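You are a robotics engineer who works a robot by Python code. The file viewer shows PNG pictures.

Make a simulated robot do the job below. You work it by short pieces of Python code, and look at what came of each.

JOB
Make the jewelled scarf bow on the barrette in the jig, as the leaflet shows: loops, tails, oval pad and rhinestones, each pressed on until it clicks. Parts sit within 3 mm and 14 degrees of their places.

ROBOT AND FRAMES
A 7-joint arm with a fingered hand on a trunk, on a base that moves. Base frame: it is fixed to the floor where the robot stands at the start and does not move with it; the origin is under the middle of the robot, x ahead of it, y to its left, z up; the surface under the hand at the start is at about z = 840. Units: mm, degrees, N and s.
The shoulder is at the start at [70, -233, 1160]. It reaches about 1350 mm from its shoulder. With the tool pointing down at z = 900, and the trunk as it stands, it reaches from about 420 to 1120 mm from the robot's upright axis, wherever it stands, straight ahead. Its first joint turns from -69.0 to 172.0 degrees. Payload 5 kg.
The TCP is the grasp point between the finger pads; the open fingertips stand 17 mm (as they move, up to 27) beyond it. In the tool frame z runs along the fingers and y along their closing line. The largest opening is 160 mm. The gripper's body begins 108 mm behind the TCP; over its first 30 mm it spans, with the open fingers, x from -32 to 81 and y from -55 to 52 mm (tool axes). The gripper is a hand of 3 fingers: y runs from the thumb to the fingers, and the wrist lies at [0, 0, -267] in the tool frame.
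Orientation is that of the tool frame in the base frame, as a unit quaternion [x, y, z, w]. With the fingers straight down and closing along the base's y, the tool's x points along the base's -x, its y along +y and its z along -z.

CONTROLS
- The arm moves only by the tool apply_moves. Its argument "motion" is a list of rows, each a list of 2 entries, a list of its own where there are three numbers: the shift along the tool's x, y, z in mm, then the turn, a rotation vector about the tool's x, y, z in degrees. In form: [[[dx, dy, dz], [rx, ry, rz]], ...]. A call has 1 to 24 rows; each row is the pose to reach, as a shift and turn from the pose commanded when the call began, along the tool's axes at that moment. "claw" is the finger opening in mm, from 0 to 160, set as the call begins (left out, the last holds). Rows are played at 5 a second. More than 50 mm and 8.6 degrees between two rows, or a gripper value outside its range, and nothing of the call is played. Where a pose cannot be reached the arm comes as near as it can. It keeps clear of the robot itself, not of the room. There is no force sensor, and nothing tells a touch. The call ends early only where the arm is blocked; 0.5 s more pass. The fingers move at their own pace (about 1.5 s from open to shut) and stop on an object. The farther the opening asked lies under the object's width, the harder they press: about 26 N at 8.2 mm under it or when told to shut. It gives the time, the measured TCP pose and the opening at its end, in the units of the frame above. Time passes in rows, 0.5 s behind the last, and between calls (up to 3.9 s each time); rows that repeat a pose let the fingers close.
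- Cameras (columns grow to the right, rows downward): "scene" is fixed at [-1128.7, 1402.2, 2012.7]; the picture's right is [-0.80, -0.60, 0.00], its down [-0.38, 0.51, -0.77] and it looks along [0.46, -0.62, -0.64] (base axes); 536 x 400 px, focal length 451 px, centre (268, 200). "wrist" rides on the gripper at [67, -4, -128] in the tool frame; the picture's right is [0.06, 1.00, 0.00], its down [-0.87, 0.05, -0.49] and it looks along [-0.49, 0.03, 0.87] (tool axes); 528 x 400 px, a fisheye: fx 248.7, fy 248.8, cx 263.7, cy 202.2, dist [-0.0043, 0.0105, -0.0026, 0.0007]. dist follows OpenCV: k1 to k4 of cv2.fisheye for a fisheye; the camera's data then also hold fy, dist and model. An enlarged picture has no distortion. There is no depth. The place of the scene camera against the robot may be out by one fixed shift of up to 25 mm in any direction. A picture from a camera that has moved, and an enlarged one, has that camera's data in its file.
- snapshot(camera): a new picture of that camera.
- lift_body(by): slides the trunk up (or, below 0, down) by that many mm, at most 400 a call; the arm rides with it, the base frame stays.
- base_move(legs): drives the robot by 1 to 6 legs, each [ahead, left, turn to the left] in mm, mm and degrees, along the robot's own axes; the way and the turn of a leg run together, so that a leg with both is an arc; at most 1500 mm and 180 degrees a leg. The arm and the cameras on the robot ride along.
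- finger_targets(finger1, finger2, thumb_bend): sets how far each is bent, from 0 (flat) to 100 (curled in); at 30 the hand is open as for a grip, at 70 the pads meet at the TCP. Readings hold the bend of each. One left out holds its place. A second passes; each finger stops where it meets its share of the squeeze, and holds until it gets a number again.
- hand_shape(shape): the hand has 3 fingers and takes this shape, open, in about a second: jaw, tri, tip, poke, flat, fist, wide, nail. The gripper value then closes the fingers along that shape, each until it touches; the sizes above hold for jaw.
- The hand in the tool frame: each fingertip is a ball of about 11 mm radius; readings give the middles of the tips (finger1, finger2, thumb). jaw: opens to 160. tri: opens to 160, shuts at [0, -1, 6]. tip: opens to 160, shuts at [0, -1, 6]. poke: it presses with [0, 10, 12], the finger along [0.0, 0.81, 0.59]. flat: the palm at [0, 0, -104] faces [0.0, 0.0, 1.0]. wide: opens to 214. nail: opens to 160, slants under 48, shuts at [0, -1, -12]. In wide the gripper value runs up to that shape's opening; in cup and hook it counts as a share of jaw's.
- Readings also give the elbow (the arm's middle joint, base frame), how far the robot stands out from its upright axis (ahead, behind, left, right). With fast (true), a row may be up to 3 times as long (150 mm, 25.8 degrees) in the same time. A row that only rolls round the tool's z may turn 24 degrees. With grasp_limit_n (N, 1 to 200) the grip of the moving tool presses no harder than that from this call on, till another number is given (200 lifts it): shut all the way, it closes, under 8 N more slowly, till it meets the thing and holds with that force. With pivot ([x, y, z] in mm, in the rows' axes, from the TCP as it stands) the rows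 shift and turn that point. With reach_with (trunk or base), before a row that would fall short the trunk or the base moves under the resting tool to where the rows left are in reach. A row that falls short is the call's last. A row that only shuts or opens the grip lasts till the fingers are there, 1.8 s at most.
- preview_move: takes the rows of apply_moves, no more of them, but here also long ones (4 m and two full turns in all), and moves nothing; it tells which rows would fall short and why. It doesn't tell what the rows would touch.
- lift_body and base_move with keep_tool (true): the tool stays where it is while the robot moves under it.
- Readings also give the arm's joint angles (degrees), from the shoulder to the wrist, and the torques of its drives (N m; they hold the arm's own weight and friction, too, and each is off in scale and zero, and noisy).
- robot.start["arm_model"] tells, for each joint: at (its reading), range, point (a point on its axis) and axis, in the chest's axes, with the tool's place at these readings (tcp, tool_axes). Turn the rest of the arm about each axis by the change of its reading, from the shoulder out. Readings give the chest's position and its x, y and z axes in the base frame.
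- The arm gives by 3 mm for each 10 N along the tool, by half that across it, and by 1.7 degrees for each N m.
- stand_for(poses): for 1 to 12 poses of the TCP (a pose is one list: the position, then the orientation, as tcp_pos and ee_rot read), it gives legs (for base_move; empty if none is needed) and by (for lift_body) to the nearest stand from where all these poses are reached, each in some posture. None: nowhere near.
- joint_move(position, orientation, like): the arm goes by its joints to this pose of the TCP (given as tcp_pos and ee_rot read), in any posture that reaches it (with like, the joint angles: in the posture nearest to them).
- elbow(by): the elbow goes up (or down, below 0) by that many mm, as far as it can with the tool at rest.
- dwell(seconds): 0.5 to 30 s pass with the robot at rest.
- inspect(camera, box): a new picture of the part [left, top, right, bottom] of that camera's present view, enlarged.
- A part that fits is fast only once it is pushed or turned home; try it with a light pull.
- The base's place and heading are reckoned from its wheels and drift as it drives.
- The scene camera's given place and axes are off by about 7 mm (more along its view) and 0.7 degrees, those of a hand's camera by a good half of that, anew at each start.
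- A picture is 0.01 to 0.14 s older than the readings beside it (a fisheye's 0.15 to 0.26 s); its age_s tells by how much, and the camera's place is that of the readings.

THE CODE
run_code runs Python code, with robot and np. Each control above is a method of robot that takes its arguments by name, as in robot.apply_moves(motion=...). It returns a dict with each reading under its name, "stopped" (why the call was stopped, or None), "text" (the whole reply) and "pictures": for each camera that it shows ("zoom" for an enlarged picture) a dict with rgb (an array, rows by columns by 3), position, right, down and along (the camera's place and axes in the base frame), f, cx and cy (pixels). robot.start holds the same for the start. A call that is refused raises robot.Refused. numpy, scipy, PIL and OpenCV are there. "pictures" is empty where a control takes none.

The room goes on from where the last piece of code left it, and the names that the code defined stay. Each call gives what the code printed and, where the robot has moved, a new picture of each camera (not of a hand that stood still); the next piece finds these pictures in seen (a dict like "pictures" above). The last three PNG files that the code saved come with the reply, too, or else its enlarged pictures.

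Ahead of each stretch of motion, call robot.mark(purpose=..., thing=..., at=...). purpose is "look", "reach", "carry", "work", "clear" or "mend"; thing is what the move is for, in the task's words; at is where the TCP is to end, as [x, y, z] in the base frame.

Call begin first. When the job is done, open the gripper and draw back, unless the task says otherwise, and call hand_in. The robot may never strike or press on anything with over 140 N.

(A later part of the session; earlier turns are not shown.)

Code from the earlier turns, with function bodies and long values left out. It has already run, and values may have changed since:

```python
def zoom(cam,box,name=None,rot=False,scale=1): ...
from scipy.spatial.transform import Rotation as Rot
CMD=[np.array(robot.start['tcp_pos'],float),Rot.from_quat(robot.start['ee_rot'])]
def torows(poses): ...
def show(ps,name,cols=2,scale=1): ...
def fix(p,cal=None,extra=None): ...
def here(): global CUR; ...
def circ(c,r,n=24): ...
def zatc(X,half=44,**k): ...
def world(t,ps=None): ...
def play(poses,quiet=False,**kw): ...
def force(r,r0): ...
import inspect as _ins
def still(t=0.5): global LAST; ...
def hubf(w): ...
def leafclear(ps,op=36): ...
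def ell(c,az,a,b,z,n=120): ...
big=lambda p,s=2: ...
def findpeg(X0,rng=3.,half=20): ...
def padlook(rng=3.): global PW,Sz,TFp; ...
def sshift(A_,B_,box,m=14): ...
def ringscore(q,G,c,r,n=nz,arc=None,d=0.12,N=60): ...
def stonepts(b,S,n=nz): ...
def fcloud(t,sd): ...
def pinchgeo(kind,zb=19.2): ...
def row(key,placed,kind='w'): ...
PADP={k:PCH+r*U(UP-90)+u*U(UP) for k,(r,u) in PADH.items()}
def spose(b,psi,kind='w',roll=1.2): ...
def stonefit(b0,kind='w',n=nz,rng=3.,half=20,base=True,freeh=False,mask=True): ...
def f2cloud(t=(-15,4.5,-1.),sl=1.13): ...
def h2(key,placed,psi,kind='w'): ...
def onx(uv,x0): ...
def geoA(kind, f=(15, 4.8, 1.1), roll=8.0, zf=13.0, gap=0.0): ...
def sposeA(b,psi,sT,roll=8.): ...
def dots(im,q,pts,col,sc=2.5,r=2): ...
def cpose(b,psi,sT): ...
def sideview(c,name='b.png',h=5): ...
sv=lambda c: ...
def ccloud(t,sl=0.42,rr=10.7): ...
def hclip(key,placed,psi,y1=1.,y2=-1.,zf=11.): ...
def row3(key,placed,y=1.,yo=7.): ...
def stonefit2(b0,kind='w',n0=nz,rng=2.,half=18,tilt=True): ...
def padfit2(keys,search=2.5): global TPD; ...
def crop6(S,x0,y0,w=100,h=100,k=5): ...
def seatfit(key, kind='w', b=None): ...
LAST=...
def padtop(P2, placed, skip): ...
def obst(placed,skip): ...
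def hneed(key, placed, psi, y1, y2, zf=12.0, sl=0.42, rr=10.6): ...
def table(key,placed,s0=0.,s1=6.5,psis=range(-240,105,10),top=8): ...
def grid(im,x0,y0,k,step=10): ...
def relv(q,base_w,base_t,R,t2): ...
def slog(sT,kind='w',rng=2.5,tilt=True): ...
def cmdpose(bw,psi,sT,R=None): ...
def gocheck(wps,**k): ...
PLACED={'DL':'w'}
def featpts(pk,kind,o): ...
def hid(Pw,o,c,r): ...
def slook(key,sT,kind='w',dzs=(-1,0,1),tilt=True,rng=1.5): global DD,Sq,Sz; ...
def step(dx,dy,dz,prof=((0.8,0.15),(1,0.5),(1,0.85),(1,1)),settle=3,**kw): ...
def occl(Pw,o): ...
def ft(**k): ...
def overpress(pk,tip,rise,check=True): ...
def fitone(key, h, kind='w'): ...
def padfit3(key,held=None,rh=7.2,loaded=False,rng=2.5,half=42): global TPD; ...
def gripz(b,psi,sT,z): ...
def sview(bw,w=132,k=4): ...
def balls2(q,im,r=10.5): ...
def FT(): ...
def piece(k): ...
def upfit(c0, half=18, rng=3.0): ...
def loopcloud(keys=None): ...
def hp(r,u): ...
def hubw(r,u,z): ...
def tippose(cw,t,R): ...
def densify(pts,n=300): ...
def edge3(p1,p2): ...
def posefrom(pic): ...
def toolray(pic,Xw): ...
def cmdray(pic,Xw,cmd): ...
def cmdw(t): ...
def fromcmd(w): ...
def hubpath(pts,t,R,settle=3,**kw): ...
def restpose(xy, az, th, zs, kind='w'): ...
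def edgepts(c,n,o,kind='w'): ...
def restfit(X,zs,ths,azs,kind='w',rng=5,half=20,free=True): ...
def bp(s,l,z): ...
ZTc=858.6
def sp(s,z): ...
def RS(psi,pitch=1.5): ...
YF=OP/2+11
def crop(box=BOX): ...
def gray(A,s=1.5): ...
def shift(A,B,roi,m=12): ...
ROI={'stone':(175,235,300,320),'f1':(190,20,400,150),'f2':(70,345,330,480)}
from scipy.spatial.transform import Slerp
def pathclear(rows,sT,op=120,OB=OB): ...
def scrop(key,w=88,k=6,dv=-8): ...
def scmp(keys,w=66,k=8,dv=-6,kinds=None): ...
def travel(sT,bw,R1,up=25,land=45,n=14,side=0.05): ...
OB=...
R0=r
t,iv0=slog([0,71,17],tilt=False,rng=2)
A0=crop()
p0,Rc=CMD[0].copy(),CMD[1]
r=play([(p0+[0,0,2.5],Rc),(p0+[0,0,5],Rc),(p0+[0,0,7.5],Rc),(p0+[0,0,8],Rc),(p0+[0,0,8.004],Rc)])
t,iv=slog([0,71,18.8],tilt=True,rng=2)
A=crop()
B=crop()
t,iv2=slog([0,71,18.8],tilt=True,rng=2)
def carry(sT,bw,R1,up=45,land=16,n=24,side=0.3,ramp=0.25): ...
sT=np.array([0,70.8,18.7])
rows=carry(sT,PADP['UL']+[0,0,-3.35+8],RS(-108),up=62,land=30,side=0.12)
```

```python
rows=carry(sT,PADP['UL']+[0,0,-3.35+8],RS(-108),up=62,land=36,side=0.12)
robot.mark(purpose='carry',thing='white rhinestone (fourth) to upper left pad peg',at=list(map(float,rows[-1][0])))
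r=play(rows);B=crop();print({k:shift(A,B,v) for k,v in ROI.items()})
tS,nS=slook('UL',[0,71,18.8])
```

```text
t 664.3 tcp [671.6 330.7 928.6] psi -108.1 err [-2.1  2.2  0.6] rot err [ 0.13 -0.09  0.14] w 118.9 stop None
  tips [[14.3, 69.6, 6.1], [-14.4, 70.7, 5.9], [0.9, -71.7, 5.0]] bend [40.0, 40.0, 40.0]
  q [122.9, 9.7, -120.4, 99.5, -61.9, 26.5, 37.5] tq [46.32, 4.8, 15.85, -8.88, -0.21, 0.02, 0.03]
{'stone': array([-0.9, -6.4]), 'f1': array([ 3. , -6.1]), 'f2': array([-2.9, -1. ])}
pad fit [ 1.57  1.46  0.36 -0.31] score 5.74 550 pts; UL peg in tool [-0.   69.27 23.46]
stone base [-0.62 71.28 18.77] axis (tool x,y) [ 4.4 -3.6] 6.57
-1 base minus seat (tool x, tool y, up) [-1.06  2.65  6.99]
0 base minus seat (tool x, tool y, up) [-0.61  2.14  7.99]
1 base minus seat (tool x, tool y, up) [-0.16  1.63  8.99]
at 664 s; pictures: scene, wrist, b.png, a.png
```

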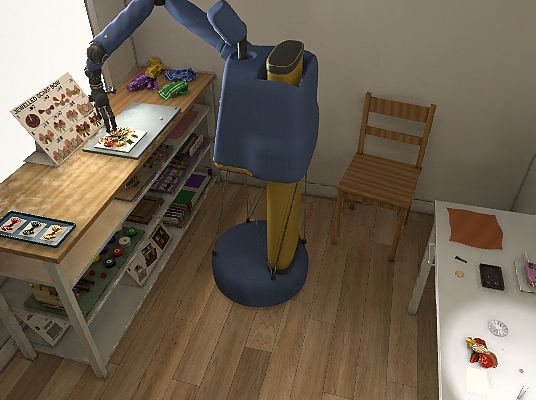

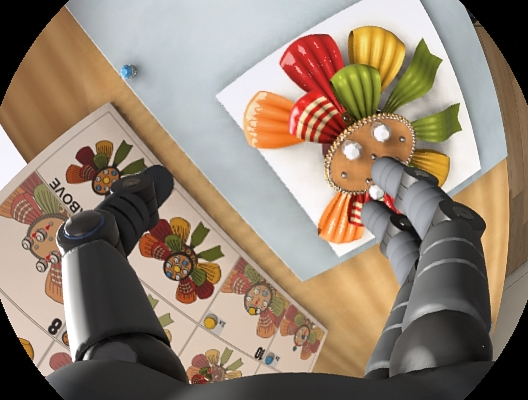

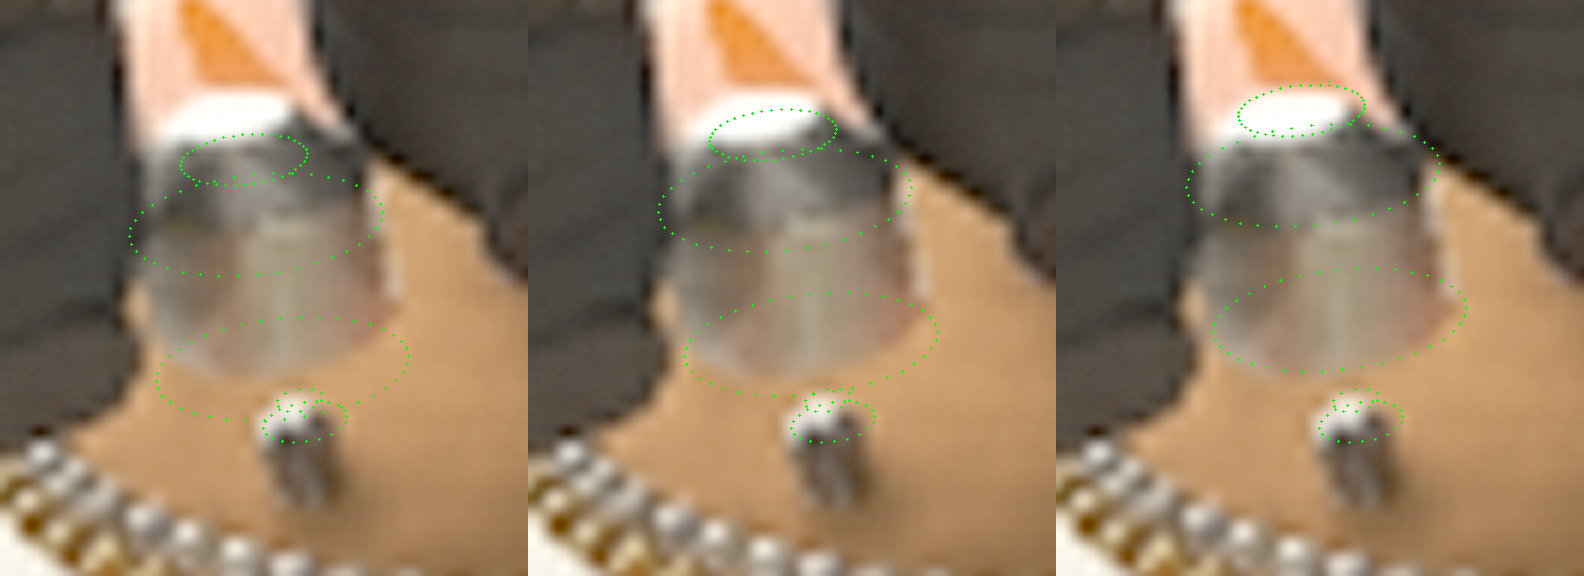

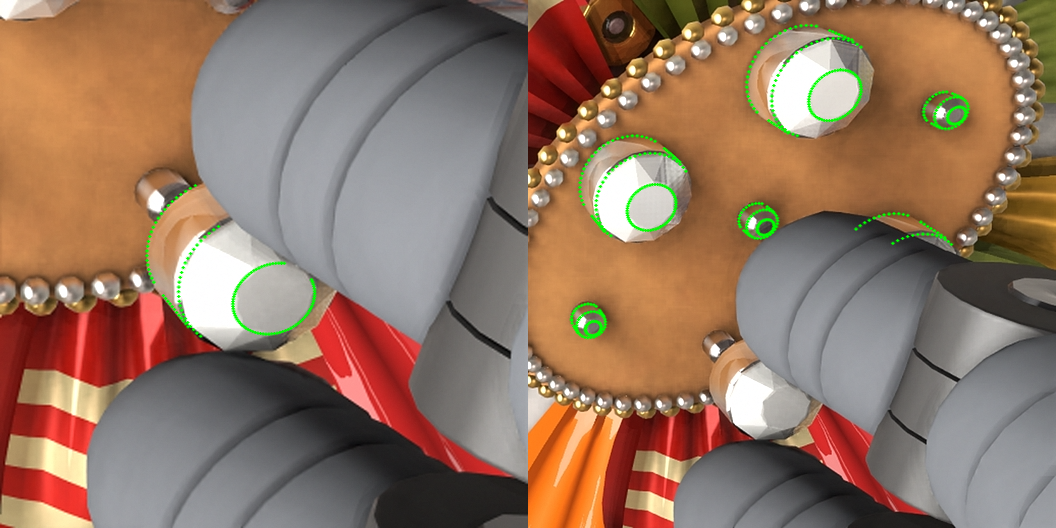

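```python
R0=LAST;C0=crop()
r=step(0.35,-1.7,-6.4,prof=((0.6,0.1),(1,0.3),(1,0.6),(1,0.85),(1,1)),settle=2);print(force(r,R0))
B=crop();print({k:shift(C0,B,v) for k,v in ROI.items()})
tS,nS=slook('UL',[-0.2,70.8,17.9])
```

```text
t 666.0 tcp [674.7 331.1 921.9] psi -108.1 err [-0.5  3.5  0.3] rot err [-0.03 -0.07  0.14] w 118.8 stop None
  tips [[14.3, 69.6, 6.1], [-14.4, 70.7, 5.9], [0.9, -71.7, 5.0]] bend [40.0, 40.0, 40.0]
  q [122.4, 9.7, -120.6, 99.4, -61.7, 26.0, 37.4] tq [46.59, 4.85, 15.12, -7.72, -0.36, 0.03, 0.23]
[0.4 0.5 0.2]
{'stone': array([ 9.6, -6.6]), 'f1': array([0.7, 7.6]), 'f2': array([1.1, 0.1])}
pad fit [ 0.77  1.    0.21 -0.4 ] score 5.75 471 pts; UL peg in tool [ 0.35 71.3  16.85]
stone base [ 1.24 70.68 17.9 ] axis (tool x,y) [-0.7 -0.4] 6.24
-1 base minus seat (tool x, tool y, up) [ 0.45 -0.15  1.32]
0 base minus seat (tool x, tool y, up) [ 0.89 -0.65  2.32]
1 base minus seat (tool x, tool y, up) [ 1.33 -1.16  3.32]
at 666 s; pictures: scene, wrist, b.png, a.png
```

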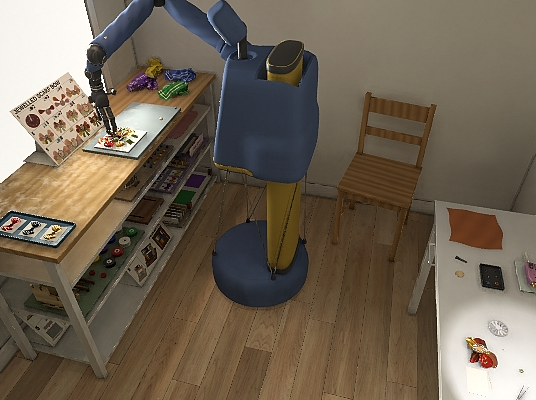

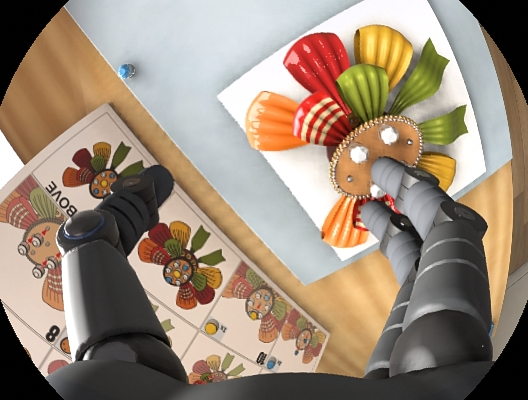

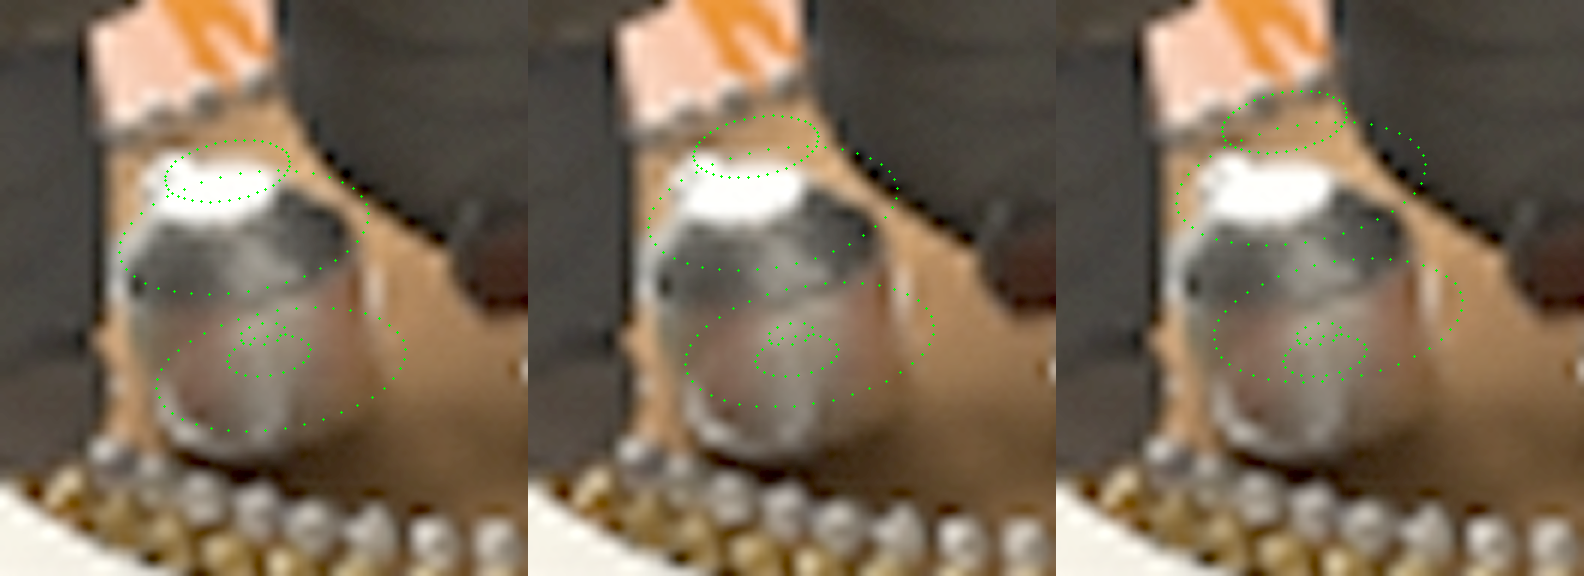

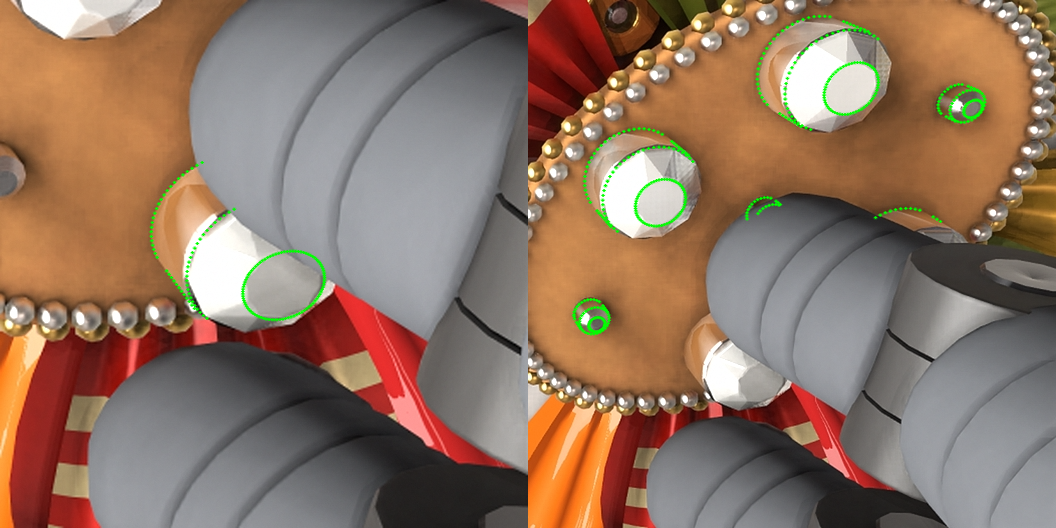

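```python
rows=overpress([0.35,71.0],[15.0,70.6],11.5)
robot.mark(purpose='reach',thing='white rhinestone (fourth): fingertip over it',at=list(map(float,rows[-1][0])))
r=play(rows[:-1]);R0=r
ip=padfit3('UL',held=fromcmd(PADP['UL']-[0,0,2]))
c0=scmp(['UL']);show([ip]+c0,'a.png',cols=3)
```

```text
t 667.5 tcp [677.5 344.6 933.7] psi -108.1 err [-1.9  2.9  0.6] rot err [-0.03 -0.07  0.14] w 118.8 stop None
  tips [[14.3, 69.6, 6.1], [-14.4, 70.7, 5.9], [0.9, -71.7, 5.0]] bend [40.0, 40.0, 40.0]
  q [122.6, 8.5, -120.2, 97.1, -62.5, 27.4, 36.6] tq [49.52, 4.17, 14.02, -8.23, -0.39, 0.03, 0.06]
pad fit [ 1.55  0.63  0.49 -0.49] score 5.90 651 pts; UL peg in tool [15.12 70.47 28.64]
at 668 s; pictures: scene, wrist, a.png
```

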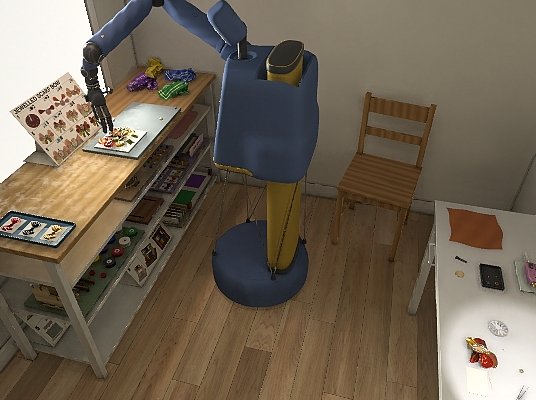

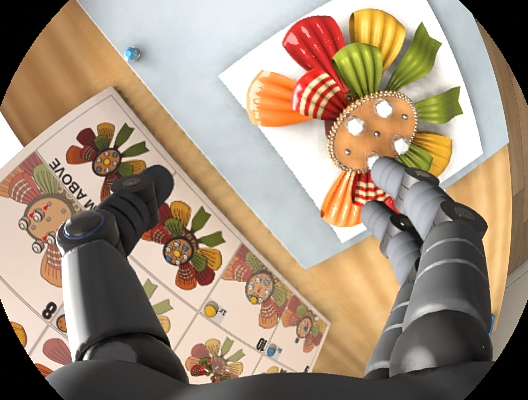

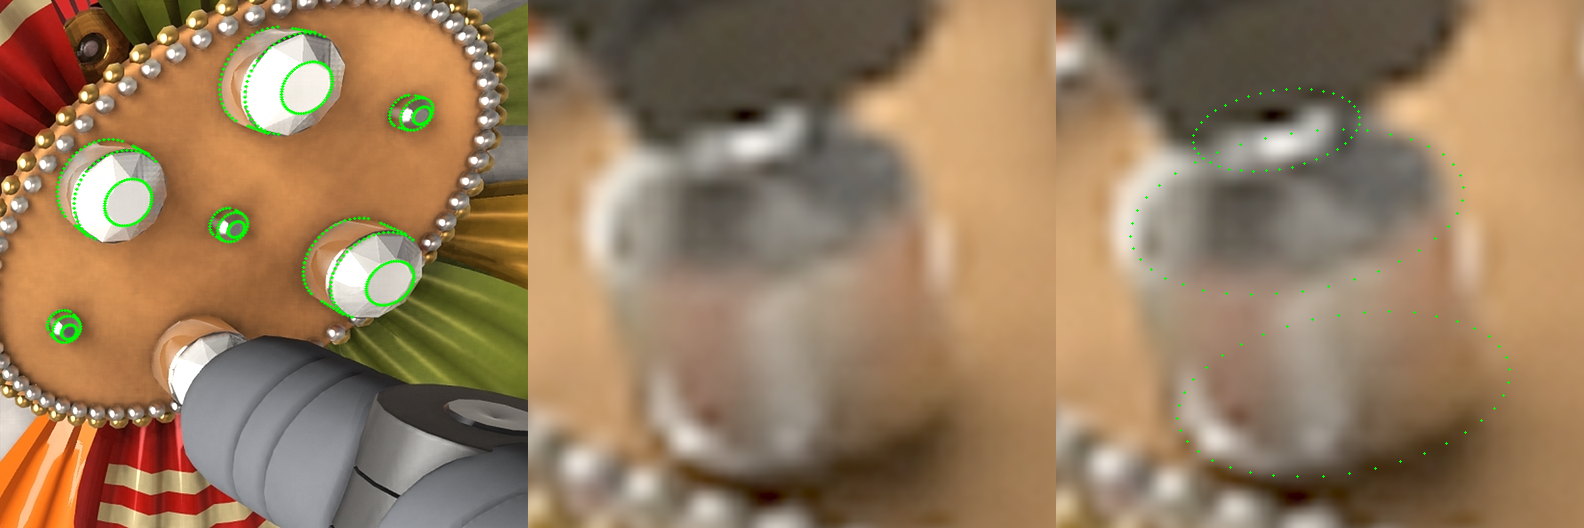

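```python
robot.mark(purpose='work',thing='white rhinestone (fourth): press until it clicks',at=list(map(float,CMD[0]-[0,0,12.3])))
r=step(0.1,-0.5,-12.3,prof=((1,0.25),(1,0.5),(1,0.7),(1,0.87),(1,1)),settle=1);print(force(r,R0))
c1=scmp(['UL']);show(c0+c1,'a.png',cols=2)
```

```text
t 668.9 tcp [678.8 344.6 924.9] psi -108.1 err [-1.   3.1  4.1] rot err [-1.34 -0.02  0.14] w 119.0 stop None
  tips [[14.9, 71.3, 6.4], [-14.4, 70.7, 5.9], [0.9, -71.7, 5.0]] bend [40.0, 40.0, 40.0]
  q [121.6, 8.8, -120.2, 96.6, -62.1, 27.8, 36.1] tq [40.41, 1.68, 11.4, -4.59, -0.43, -0.22, -0.13]
[-0.4 -0.3 12.8]
at 669 s; pictures: scene, wrist, a.png
```

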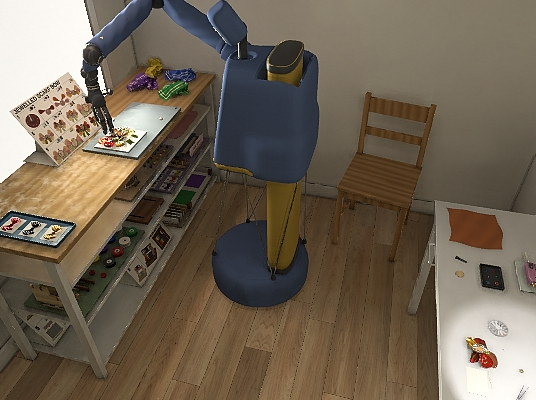

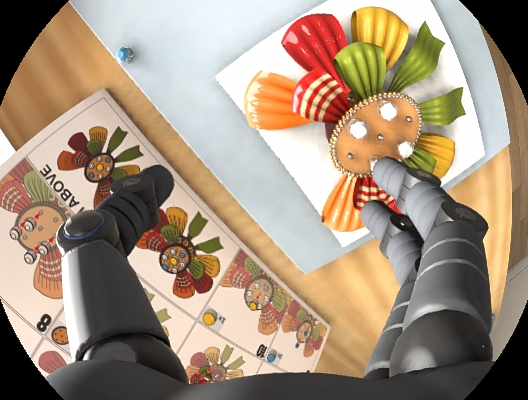

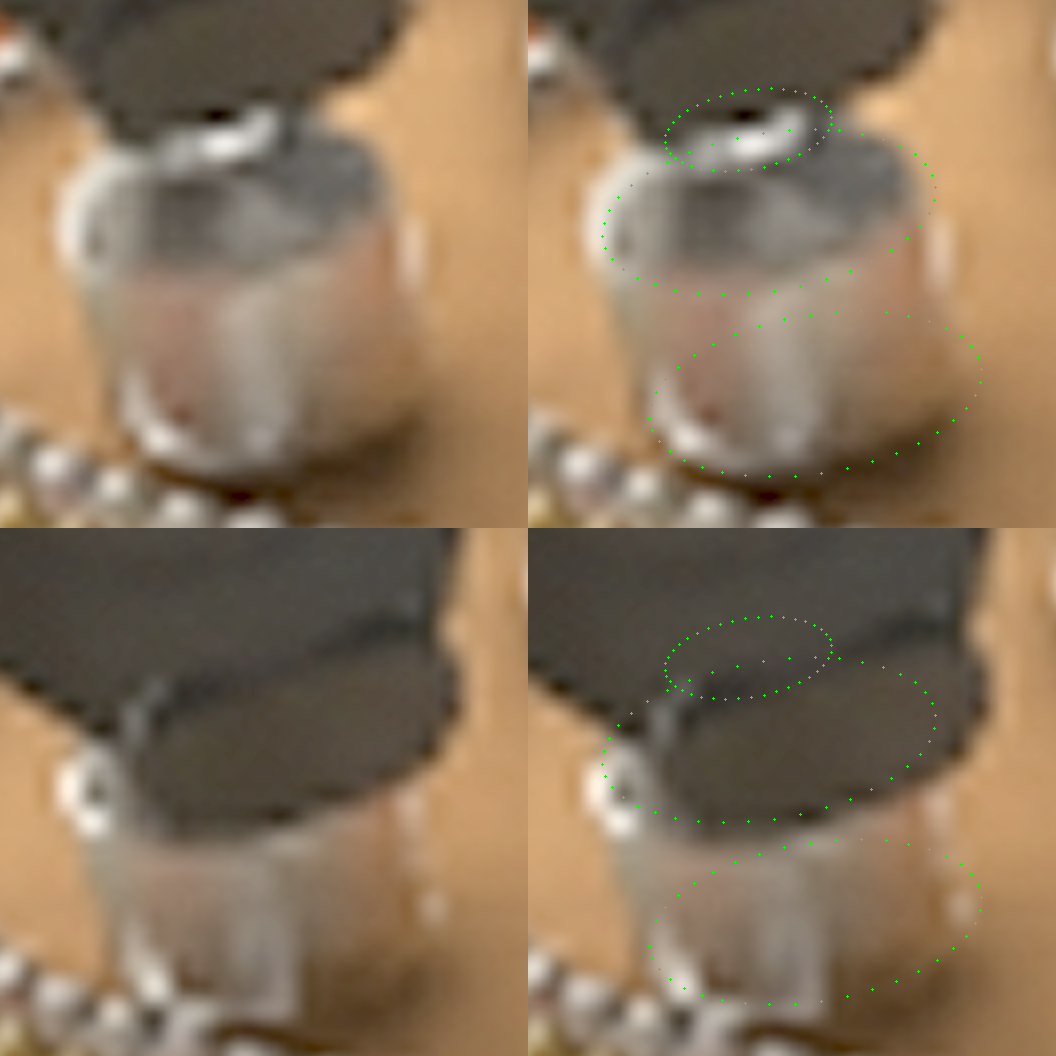

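```python
PLACED['UL']='w'
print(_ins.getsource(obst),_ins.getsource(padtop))
for key,pl in (('T',PLACED),('B',PLACED)):
    print(key)
    for psi in list(range(-250,95,6)):
        h0=hneed(key,pl,psi,0,0,zf=12.3);hm=hneed(key,pl,psi,-4,4,zf=12.3);hp=hneed(key,pl,psi,4,-4,zf=12.3)
        if min(max(h0,hm),max(h0,hp))<6.2:print('  ',psi,'level %.1f  f1in %.1f  f1out %.1f'%(h0,hm,hp),'leaf',leafclear(cmdpose(PADP[key],psi,[0,71,17]),120))
```

```text
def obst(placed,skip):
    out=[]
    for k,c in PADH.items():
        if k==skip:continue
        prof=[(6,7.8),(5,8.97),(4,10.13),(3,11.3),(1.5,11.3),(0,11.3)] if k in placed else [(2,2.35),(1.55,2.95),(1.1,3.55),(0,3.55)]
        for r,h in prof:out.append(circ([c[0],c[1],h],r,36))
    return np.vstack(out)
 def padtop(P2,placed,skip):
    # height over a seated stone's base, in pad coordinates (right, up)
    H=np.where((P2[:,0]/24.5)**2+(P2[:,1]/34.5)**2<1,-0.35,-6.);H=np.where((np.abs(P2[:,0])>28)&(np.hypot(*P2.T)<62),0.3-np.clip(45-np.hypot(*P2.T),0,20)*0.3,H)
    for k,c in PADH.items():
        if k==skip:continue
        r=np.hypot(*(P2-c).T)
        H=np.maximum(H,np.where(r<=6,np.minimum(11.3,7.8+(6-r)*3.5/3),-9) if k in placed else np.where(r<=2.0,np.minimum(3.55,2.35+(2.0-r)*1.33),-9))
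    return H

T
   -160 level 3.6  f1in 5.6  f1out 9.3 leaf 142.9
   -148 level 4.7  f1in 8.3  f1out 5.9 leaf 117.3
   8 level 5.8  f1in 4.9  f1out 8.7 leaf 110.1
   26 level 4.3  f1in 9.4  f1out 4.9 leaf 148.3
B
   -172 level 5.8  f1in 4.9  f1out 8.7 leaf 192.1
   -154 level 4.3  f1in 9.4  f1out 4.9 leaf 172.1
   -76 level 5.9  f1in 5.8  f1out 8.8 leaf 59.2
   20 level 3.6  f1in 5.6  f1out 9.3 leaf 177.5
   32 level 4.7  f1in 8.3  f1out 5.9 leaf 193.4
at 669 s; pictures: none, as the robot has not moved
```

```python
for key,sg,rng_ in (('T',-1,range(-168,-156)),('B',1,range(-160,-148))):
    for psi in rng_:print(key,psi,[round(float(hneed(key,PLACED,psi,sg*a,-sg*a,zf=12.3)),1) for a in (0,2,3,4,5)])
SB1=np.array([766,227,ZTc]);SB2=np.array([607,-60,ZTc]);SY=np.array([576.4,71.2,ZTc])
for nm,b in (('b1',SB1),('b2',SB2)):
    for psi in (-140,-150,-155,-162,-170):
        ps=cmdpose(b,0,[0,71,17],R=RS(psi));print(nm,hubf(b),psi,'leaf',leafclear(ps,120),'thumb',hubf(ps[0]+ps[1].apply([0,-72,5])),robot.preview_move(motion=torows([ps]))['text'][:60])
S=zoom('scene',[100,50,200,150],'a.png',scale=2)
```

```text
T -168 [7.1, 3.7, 2.0, 3.1, 4.2]
T -167 [6.8, 1.9, 2.3, 3.4, 4.5]
T -166 [6.5, 1.6, 2.6, 3.7, 4.8]
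T -165 [6.2, 1.8, 2.9, 4.0, 5.1]
T -164 [4.8, 2.1, 3.2, 4.4, 5.5]
T -163 [4.4, 2.4, 3.6, 4.7, 5.8]
T -162 [4.2, 2.7, 3.9, 5.0, 6.1]
T -161 [3.9, 3.0, 4.2, 5.3, 6.4]
T -160 [3.6, 3.4, 4.5, 5.6, 6.7]
T -159 [2.8, 3.7, 4.8, 6.0, 6.9]
T -158 [2.1, 4.0, 5.1, 6.3, 7.2]
T -157 [1.9, 4.3, 5.4, 6.5, 7.4]
B -160 [2.1, 4.5, 5.6, 6.7, 7.5]
B -159 [1.8, 4.1, 5.3, 6.4, 7.3]
B -158 [2.2, 3.8, 5.0, 6.1, 7.1]
B -157 [3.3, 3.5, 4.7, 5.8, 6.8]
B -156 [3.7, 3.2, 4.4, 5.5, 6.6]
B -155 [4.0, 2.9, 4.0, 5.2, 6.3]
B -154 [4.3, 2.6, 3.8, 4.9, 6.0]
B -153 [4.6, 2.3, 3.4, 4.6, 5.7]
B -152 [6.0, 2.0, 3.1, 4.2, 5.3]
B -151 [6.3, 1.6, 2.8, 3.9, 5.0]
B -150 [6.6, 1.7, 2.5, 3.6, 4.7]
B -149 [6.9, 2.1, 2.2, 3.3, 4.4]
b1 [162.5 112.5 858.6] -140 leaf 4.0 thumb [300.6 156.5 874.1] every row is in reach
fingertips at the last pose, as now be
b1 [162.5 112.5 858.6] -150 leaf 24.7 thumb [306.3 132.3 874.1] every row is in reach
fingertips at the last pose, as now be
b1 [162.5 112.5 858.6] -155 leaf 35.3 thumb [307.5 120.  874.1] every row is in reach
fingertips at the last pose, as now be
b1 [162.5 112.5 858.6] -162 leaf 50.2 thumb [307.4 102.5 874.1] every row is in reach
fingertips at the last pose, as now be
b1 [162.5 112.5 858.6] -170 leaf 51.2 thumb [304.7  82.8 874.1] every row is in reach
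fingertips at the last pose, as now be
b2 [ 369.9 -141.7  858.6] -140 leaf 221.6 thumb [508.  -97.7 874.1] every row is in reach
fingertips at the last pose, as now be
b2 [ 369.9 -141.7  858.6] -150 leaf 242.3 thumb [ 513.7 -121.9  874.1] every row is in reach
fingertips at the last pose, as now be
b2 [ 369.9 -141.7  858.6] -155 leaf 252.9 thumb [ 514.9 -134.3  874.1] every row is in reach
fingertips at the last pose, as now be
b2 [ 369.9 -141.7  858.6] -162 leaf 267.8 thumb [ 514.9 -151.7  874.1] every row is in reach
fingertips at the last pose, as now be
b2 [ 369.9 -141.7  858.6] -170 leaf 268.8 thumb [ 512.1 -171.4  874.1] every row is in reach
fingertips at the last pose, as now be
at 669 s; pictures: scene, wrist, a.png
```

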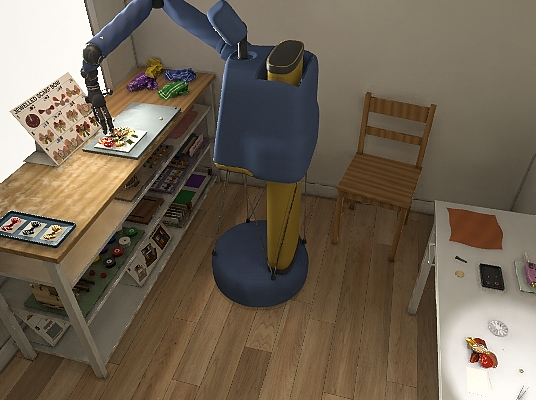

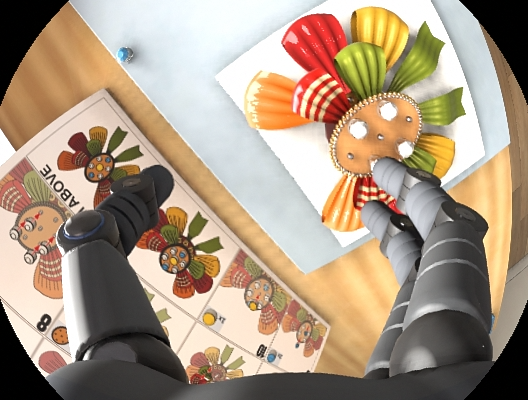

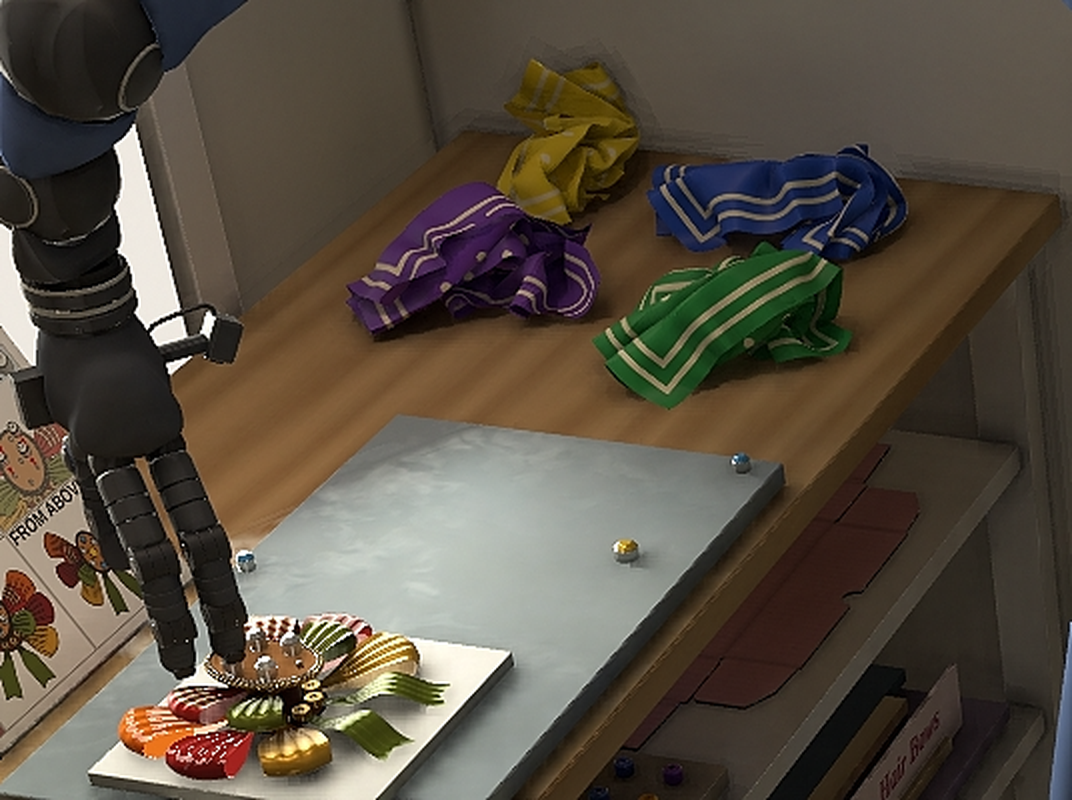

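```python
def mkOB(extra=()):return np.vstack([loopcloud()[::2]]+[circ(PADP[k]+[0,0,h],r_,16) for k in PADP for h,r_ in (((8,3),(4.5,6)) if k in PLACED else ((0.6,2),))]+[circ(np.array(e)+[0,0,11.3],7,16) for e in extra])
sH=np.array([0,YF,6+25.]);p0,Rc=CMD[0].copy(),CMD[1]
CMD[0]=p0+[0,0,12];rows=[(p0+[0,0,5],Rc),(p0+[0,0,12],Rc)]+carry(sH,SB1,RS(-163),up=40,land=70,n=14,side=0.03,ramp=0.3)[1:];CMD[0]=p0
rows+=[(rows[-1][0]-[0,0,0.002*i],rows[-1][1]) for i in (1,2)]
OB=mkOB([SB1,SB2,SY]);print(pathclear(rows,sH,OB=OB));pv=robot.preview_move(motion=torows(rows))['text'];print(pv)
```

```text
[[-23.3  21.6 893.1  -3.7  10.2  66.9  -3.   51.7]
 [-23.3  21.6 900.1   3.2  17.1  71.    2.9  55.3]
 [-16.9  24.7 910.2  13.8  23.4  80.7   3.5  57.8]
 [ -3.   31.5 917.5  21.9  30.5  91.3  11.5  59. ]
 [ 16.2  40.9 921.7  29.1  39.2  81.1  22.9  60. ]
 [ 36.7  50.9 923.   39.7  48.   74.3  26.6  61.8]
 [ 57.1  60.9 922.2  43.7  52.6  73.4  34.2  64.9]
 [ 77.5  70.9 919.4  51.1  55.   78.3  36.   68.7]
 [ 97.5  80.7 914.8  54.3  61.2  88.1  44.5  72.4]
 [117.   90.2 907.9  61.2  64.8 100.1  53.4  75. ]
 [135.5  99.3 898.1  51.1  46.4 111.9  32.4  75.2]
 [151.  106.9 884.9  32.5  29.7 120.9  12.4  71.9]
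 [159.7 111.1 870.8  16.7  15.8 125.1  -1.1  66.8]
 [162.2 112.4 861.1   7.3   7.  125.7   2.3  61. ]
 [162.5 112.5 858.6   4.9   4.9 125.6   4.3  59.5]
 [162.5 112.5 858.6   4.9   4.9 125.6   4.3  59.5]
 [162.5 112.5 858.6   4.9   4.9 125.6   4.3  59.5]]
every row is in reach
fingertips at the last pose, as now bent (base frame): [[751.0, 224.0, 883.0], [780.0, 232.0, 883.0], [808.0, 91.0, 888.0]]
at 669 s; pictures: scene, wrist
```

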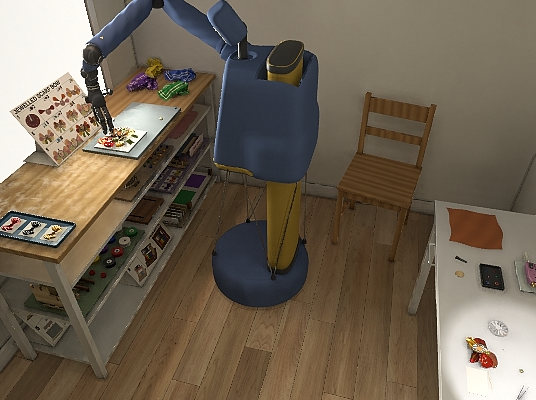

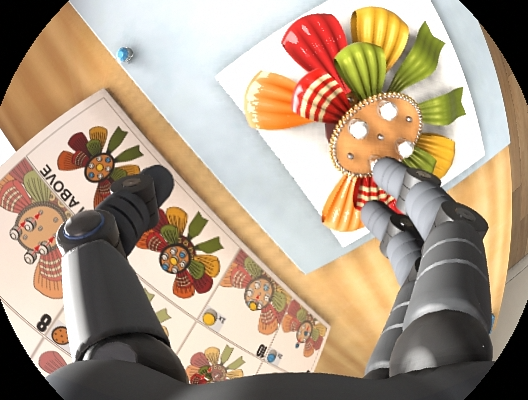

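```python
here();c,n,s,iv0=stonefit2(SB1,'w',rng=5,tilt=False);print(c,s)
if np.linalg.norm(c-SB1)<4.5:SB1=np.r_[(c[:2]+SB1[:2])/2,ZTc]
CMD[0]=p0+[0,0,12];rows=[(p0+[0,0,5],Rc),(p0+[0,0,12],Rc)]+carry(sH,SB1,RS(-163),up=40,land=70,n=14,side=0.03,ramp=0.3)[1:];CMD[0]=p0
rows+=[(rows[-1][0]-[0,0,0.002*i],rows[-1][1]) for i in (1,2)]
robot.mark(purpose='reach',thing='blue rhinestone (first)',at=list(map(float,rows[-1][0])))
r=play(rows)
t,iv=slog(sH,tilt=False,rng=5)
p=zatc(world([0,YF,16]),40);q=fix(p);im=(255*(p['rgb']/255.)**0.6).astype(np.uint8);show([iv0,balls2(q,im),iv],'a.png',cols=3)
show(scmp(['UL','UR','DL']),'b.png',cols=3)
```

```text
[765.10866543 225.68276383 858.6       ] 6.414146781762441
t 672.4 tcp [787.1 158.7 892.5] psi -163.0 err [0.5 2.1 1.3] rot err [-0.03  0.22 -0.02] w 119.8 stop None
  tips [[14.8, 70.9, 7.2], [-14.4, 70.7, 5.9], [0.9, -71.7, 5.0]] bend [40.0, 40.0, 40.0]
  q [118.9, 26.0, -122.9, 100.1, -68.2, 21.5, 75.0] tq [49.1, -2.05, 15.49, -6.17, -0.3, 0.09, 0.3]
stone [-0.46 70.47 31.01] tilt [ 0.3 -1.5] score 6.25
at 672 s; pictures: scene, wrist, a.png, b.png
```

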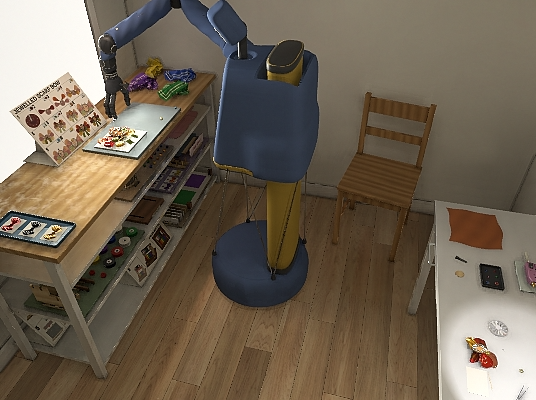

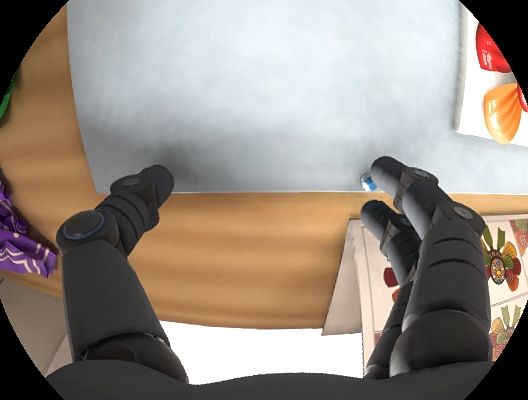

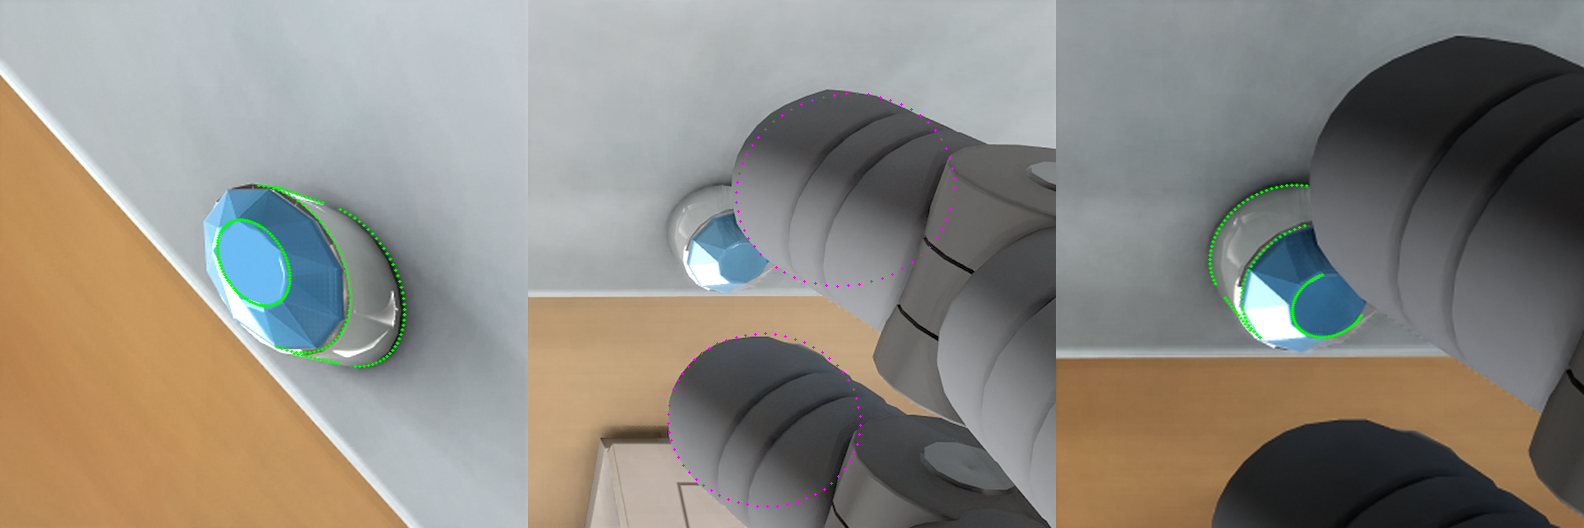

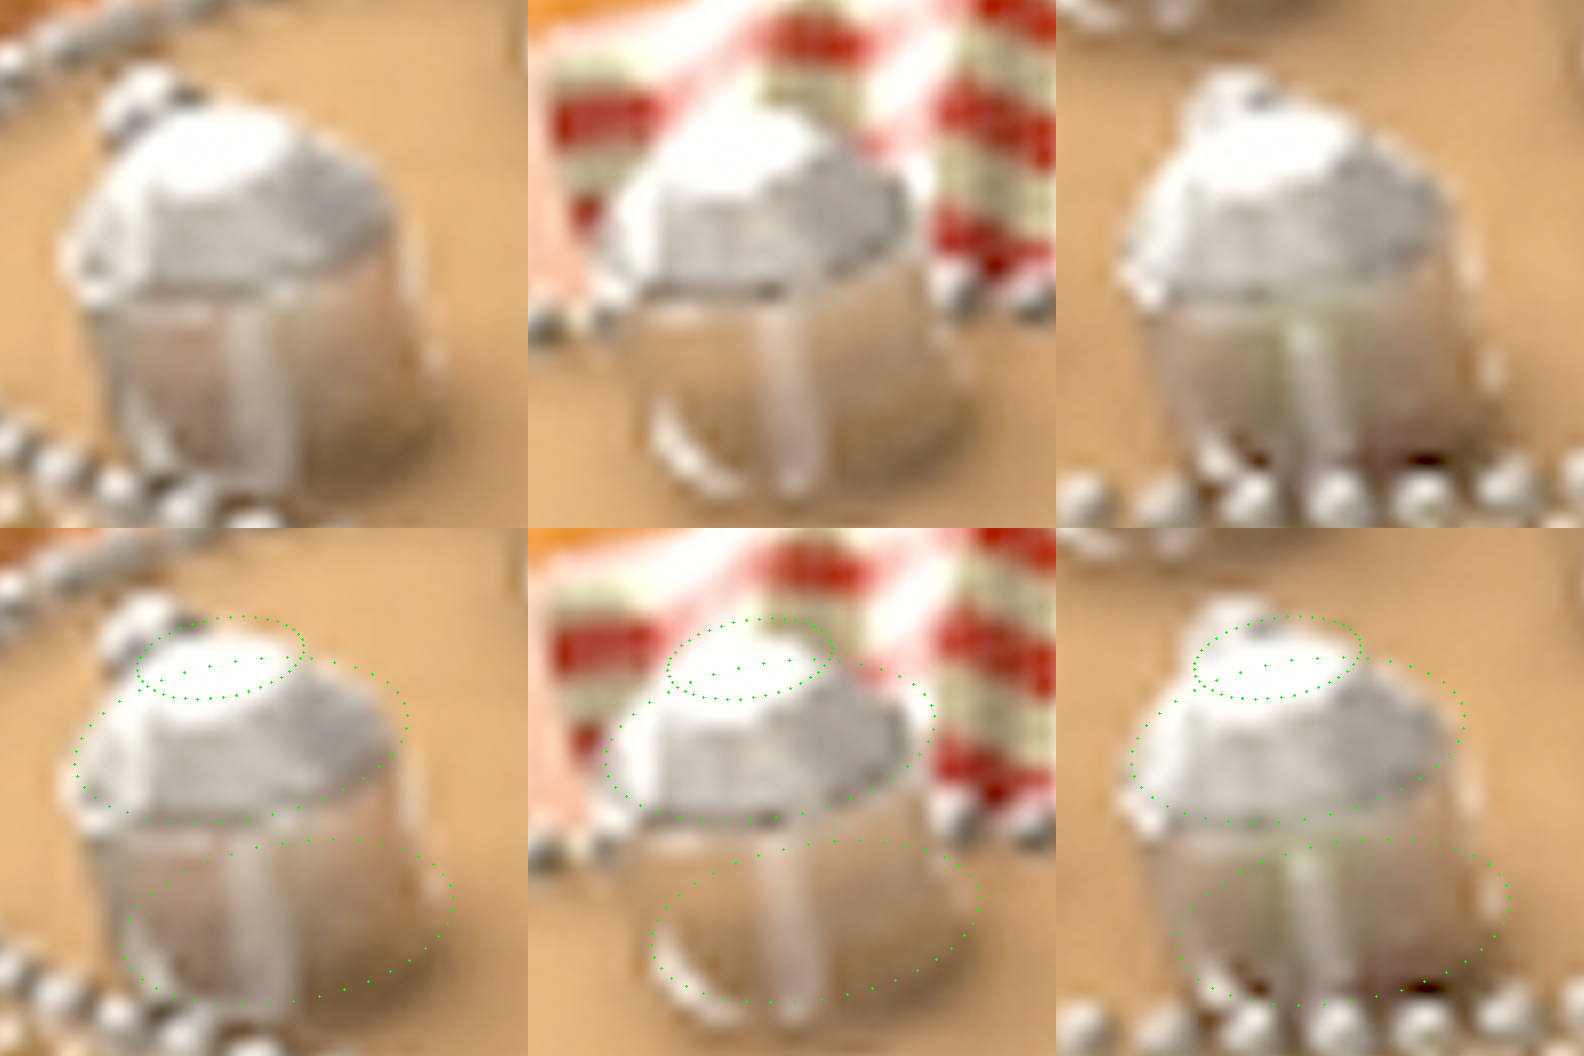

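```python
r=step(-0.55,-0.9,-10.5,prof=((0.7,0.3),(1,0.7),(1,0.93),(1,1)),settle=2);R0=r
t,iv=slog([0,71,20.5],tilt=False,rng=2.5)
p=zatc(world([0,YF,12]),30);q=fix(p);im=(255*(p['rgb']/255.)**0.6).astype(np.uint8)
show([balls2(q,im),iv],'a.png')
```

```text
t 673.7 tcp [786.7 158.5 880.4] psi -163.0 err [-0.7  2.6 -0.3] rot err [-0.03  0.22 -0.02] w 119.8 stop None
  tips [[14.8, 70.9, 7.2], [-14.4, 70.7, 5.9], [0.9, -71.7, 5.0]] bend [40.0, 40.0, 40.0]
  q [118.1, 26.2, -123.0, 100.2, -67.8, 20.7, 75.0] tq [49.16, -1.37, 14.86, -7.47, -0.31, 0.0, 0.06]
stone [-0.37 71.37 20.49] tilt [ 0.2 -1.4] score 6.52
at 674 s; pictures: scene, wrist, a.png
```

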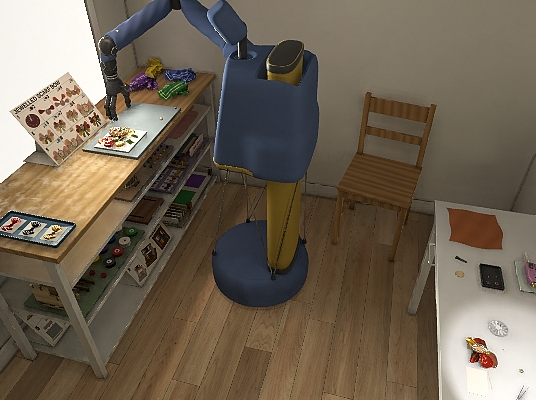

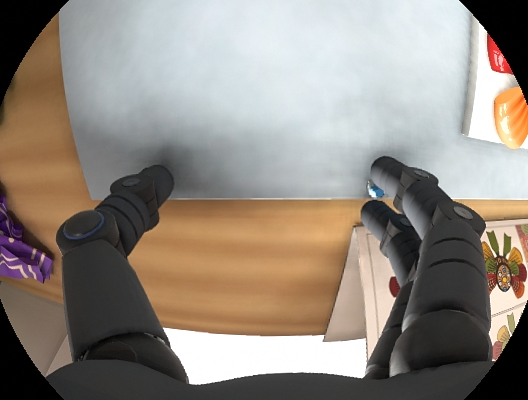

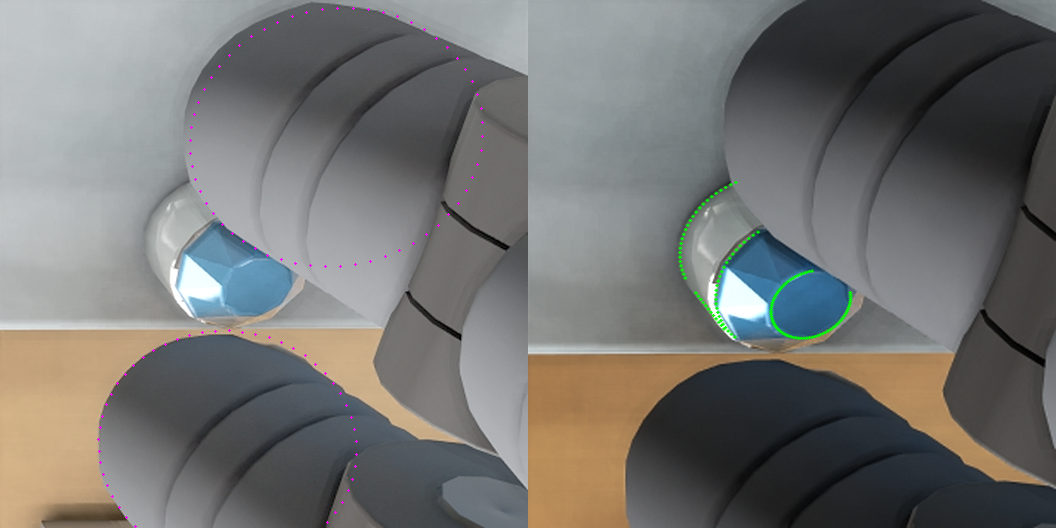

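```python
robot.mark(purpose='reach',thing='blue rhinestone (first): clip between two fingers',at=list(map(float,CMD[0]-[0,0,7.3])))
r=step(-0.3,0.0,-7.3,prof=((1,0.3),(1,0.62),(1,0.88),(1,1)),settle=1);print(force(r,R0))
t,iv0=slog([0,71,17],tilt=False,rng=2);A0=crop()
p0,Rc=CMD[0].copy(),CMD[1]
if abs(t[1]-70.8)<1.2:
    robot.mark(purpose='carry',thing='blue rhinestone (first): lift',at=list(map(float,p0+[0,0,9])))
    r=play([(p0+[0,0,3],Rc),(p0+[0,0,6],Rc),(p0+[0,0,8.5],Rc),(p0+[0,0,9],Rc),(p0+[0,0,9.004],Rc)]);print(force(r,R0))
    t,iv=slog([0,71,18.3],tilt=True,rng=2);A=crop();show([iv0,iv],'a.png')
```

```text
t 675.2 tcp [787.4 158.5 876.4] psi -163.0 err [-0.2  2.5  3. ] rot err [-1.06  0.18 -0.02] w 119.1 stop None
  tips [[14.8, 69.8, 5.7], [-14.4, 70.7, 5.9], [0.9, -71.7, 5.0]] bend [40.0, 40.0, 40.0]
  q [117.6, 26.8, -122.8, 100.1, -67.1, 20.4, 74.7] tq [42.58, -2.33, 13.08, -5.54, -0.44, -0.33, 0.24]
[-0.6  0.2  8.7]
stone [ 0.44 70.95 17.  ] tilt [ 0.1 -0.4] score 6.62
t 676.2 tcp [787.  159.2 882.6] psi -162.9 err [-0.6  3.2  0.2] rot err [ 0.09  0.24 -0.14] w 120.6 stop None
  tips [[15.5, 71.4, 7.2], [-15.6, 70.1, 6.5], [0.9, -71.7, 5.0]] bend [40.0, 40.0, 40.0]
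  q [118.5, 26.0, -123.4, 100.1, -67.5, 21.0, 75.1] tq [49.7, -2.99, 15.12, -6.93, -0.38, 0.13, 0.14]
[ 0.7 -0.3 -0.8]
stone [ 0.08 71.04 18.3 ] tilt [-0.3  0.6] score 6.84
at 676 s; pictures: scene, wrist, a.png
```

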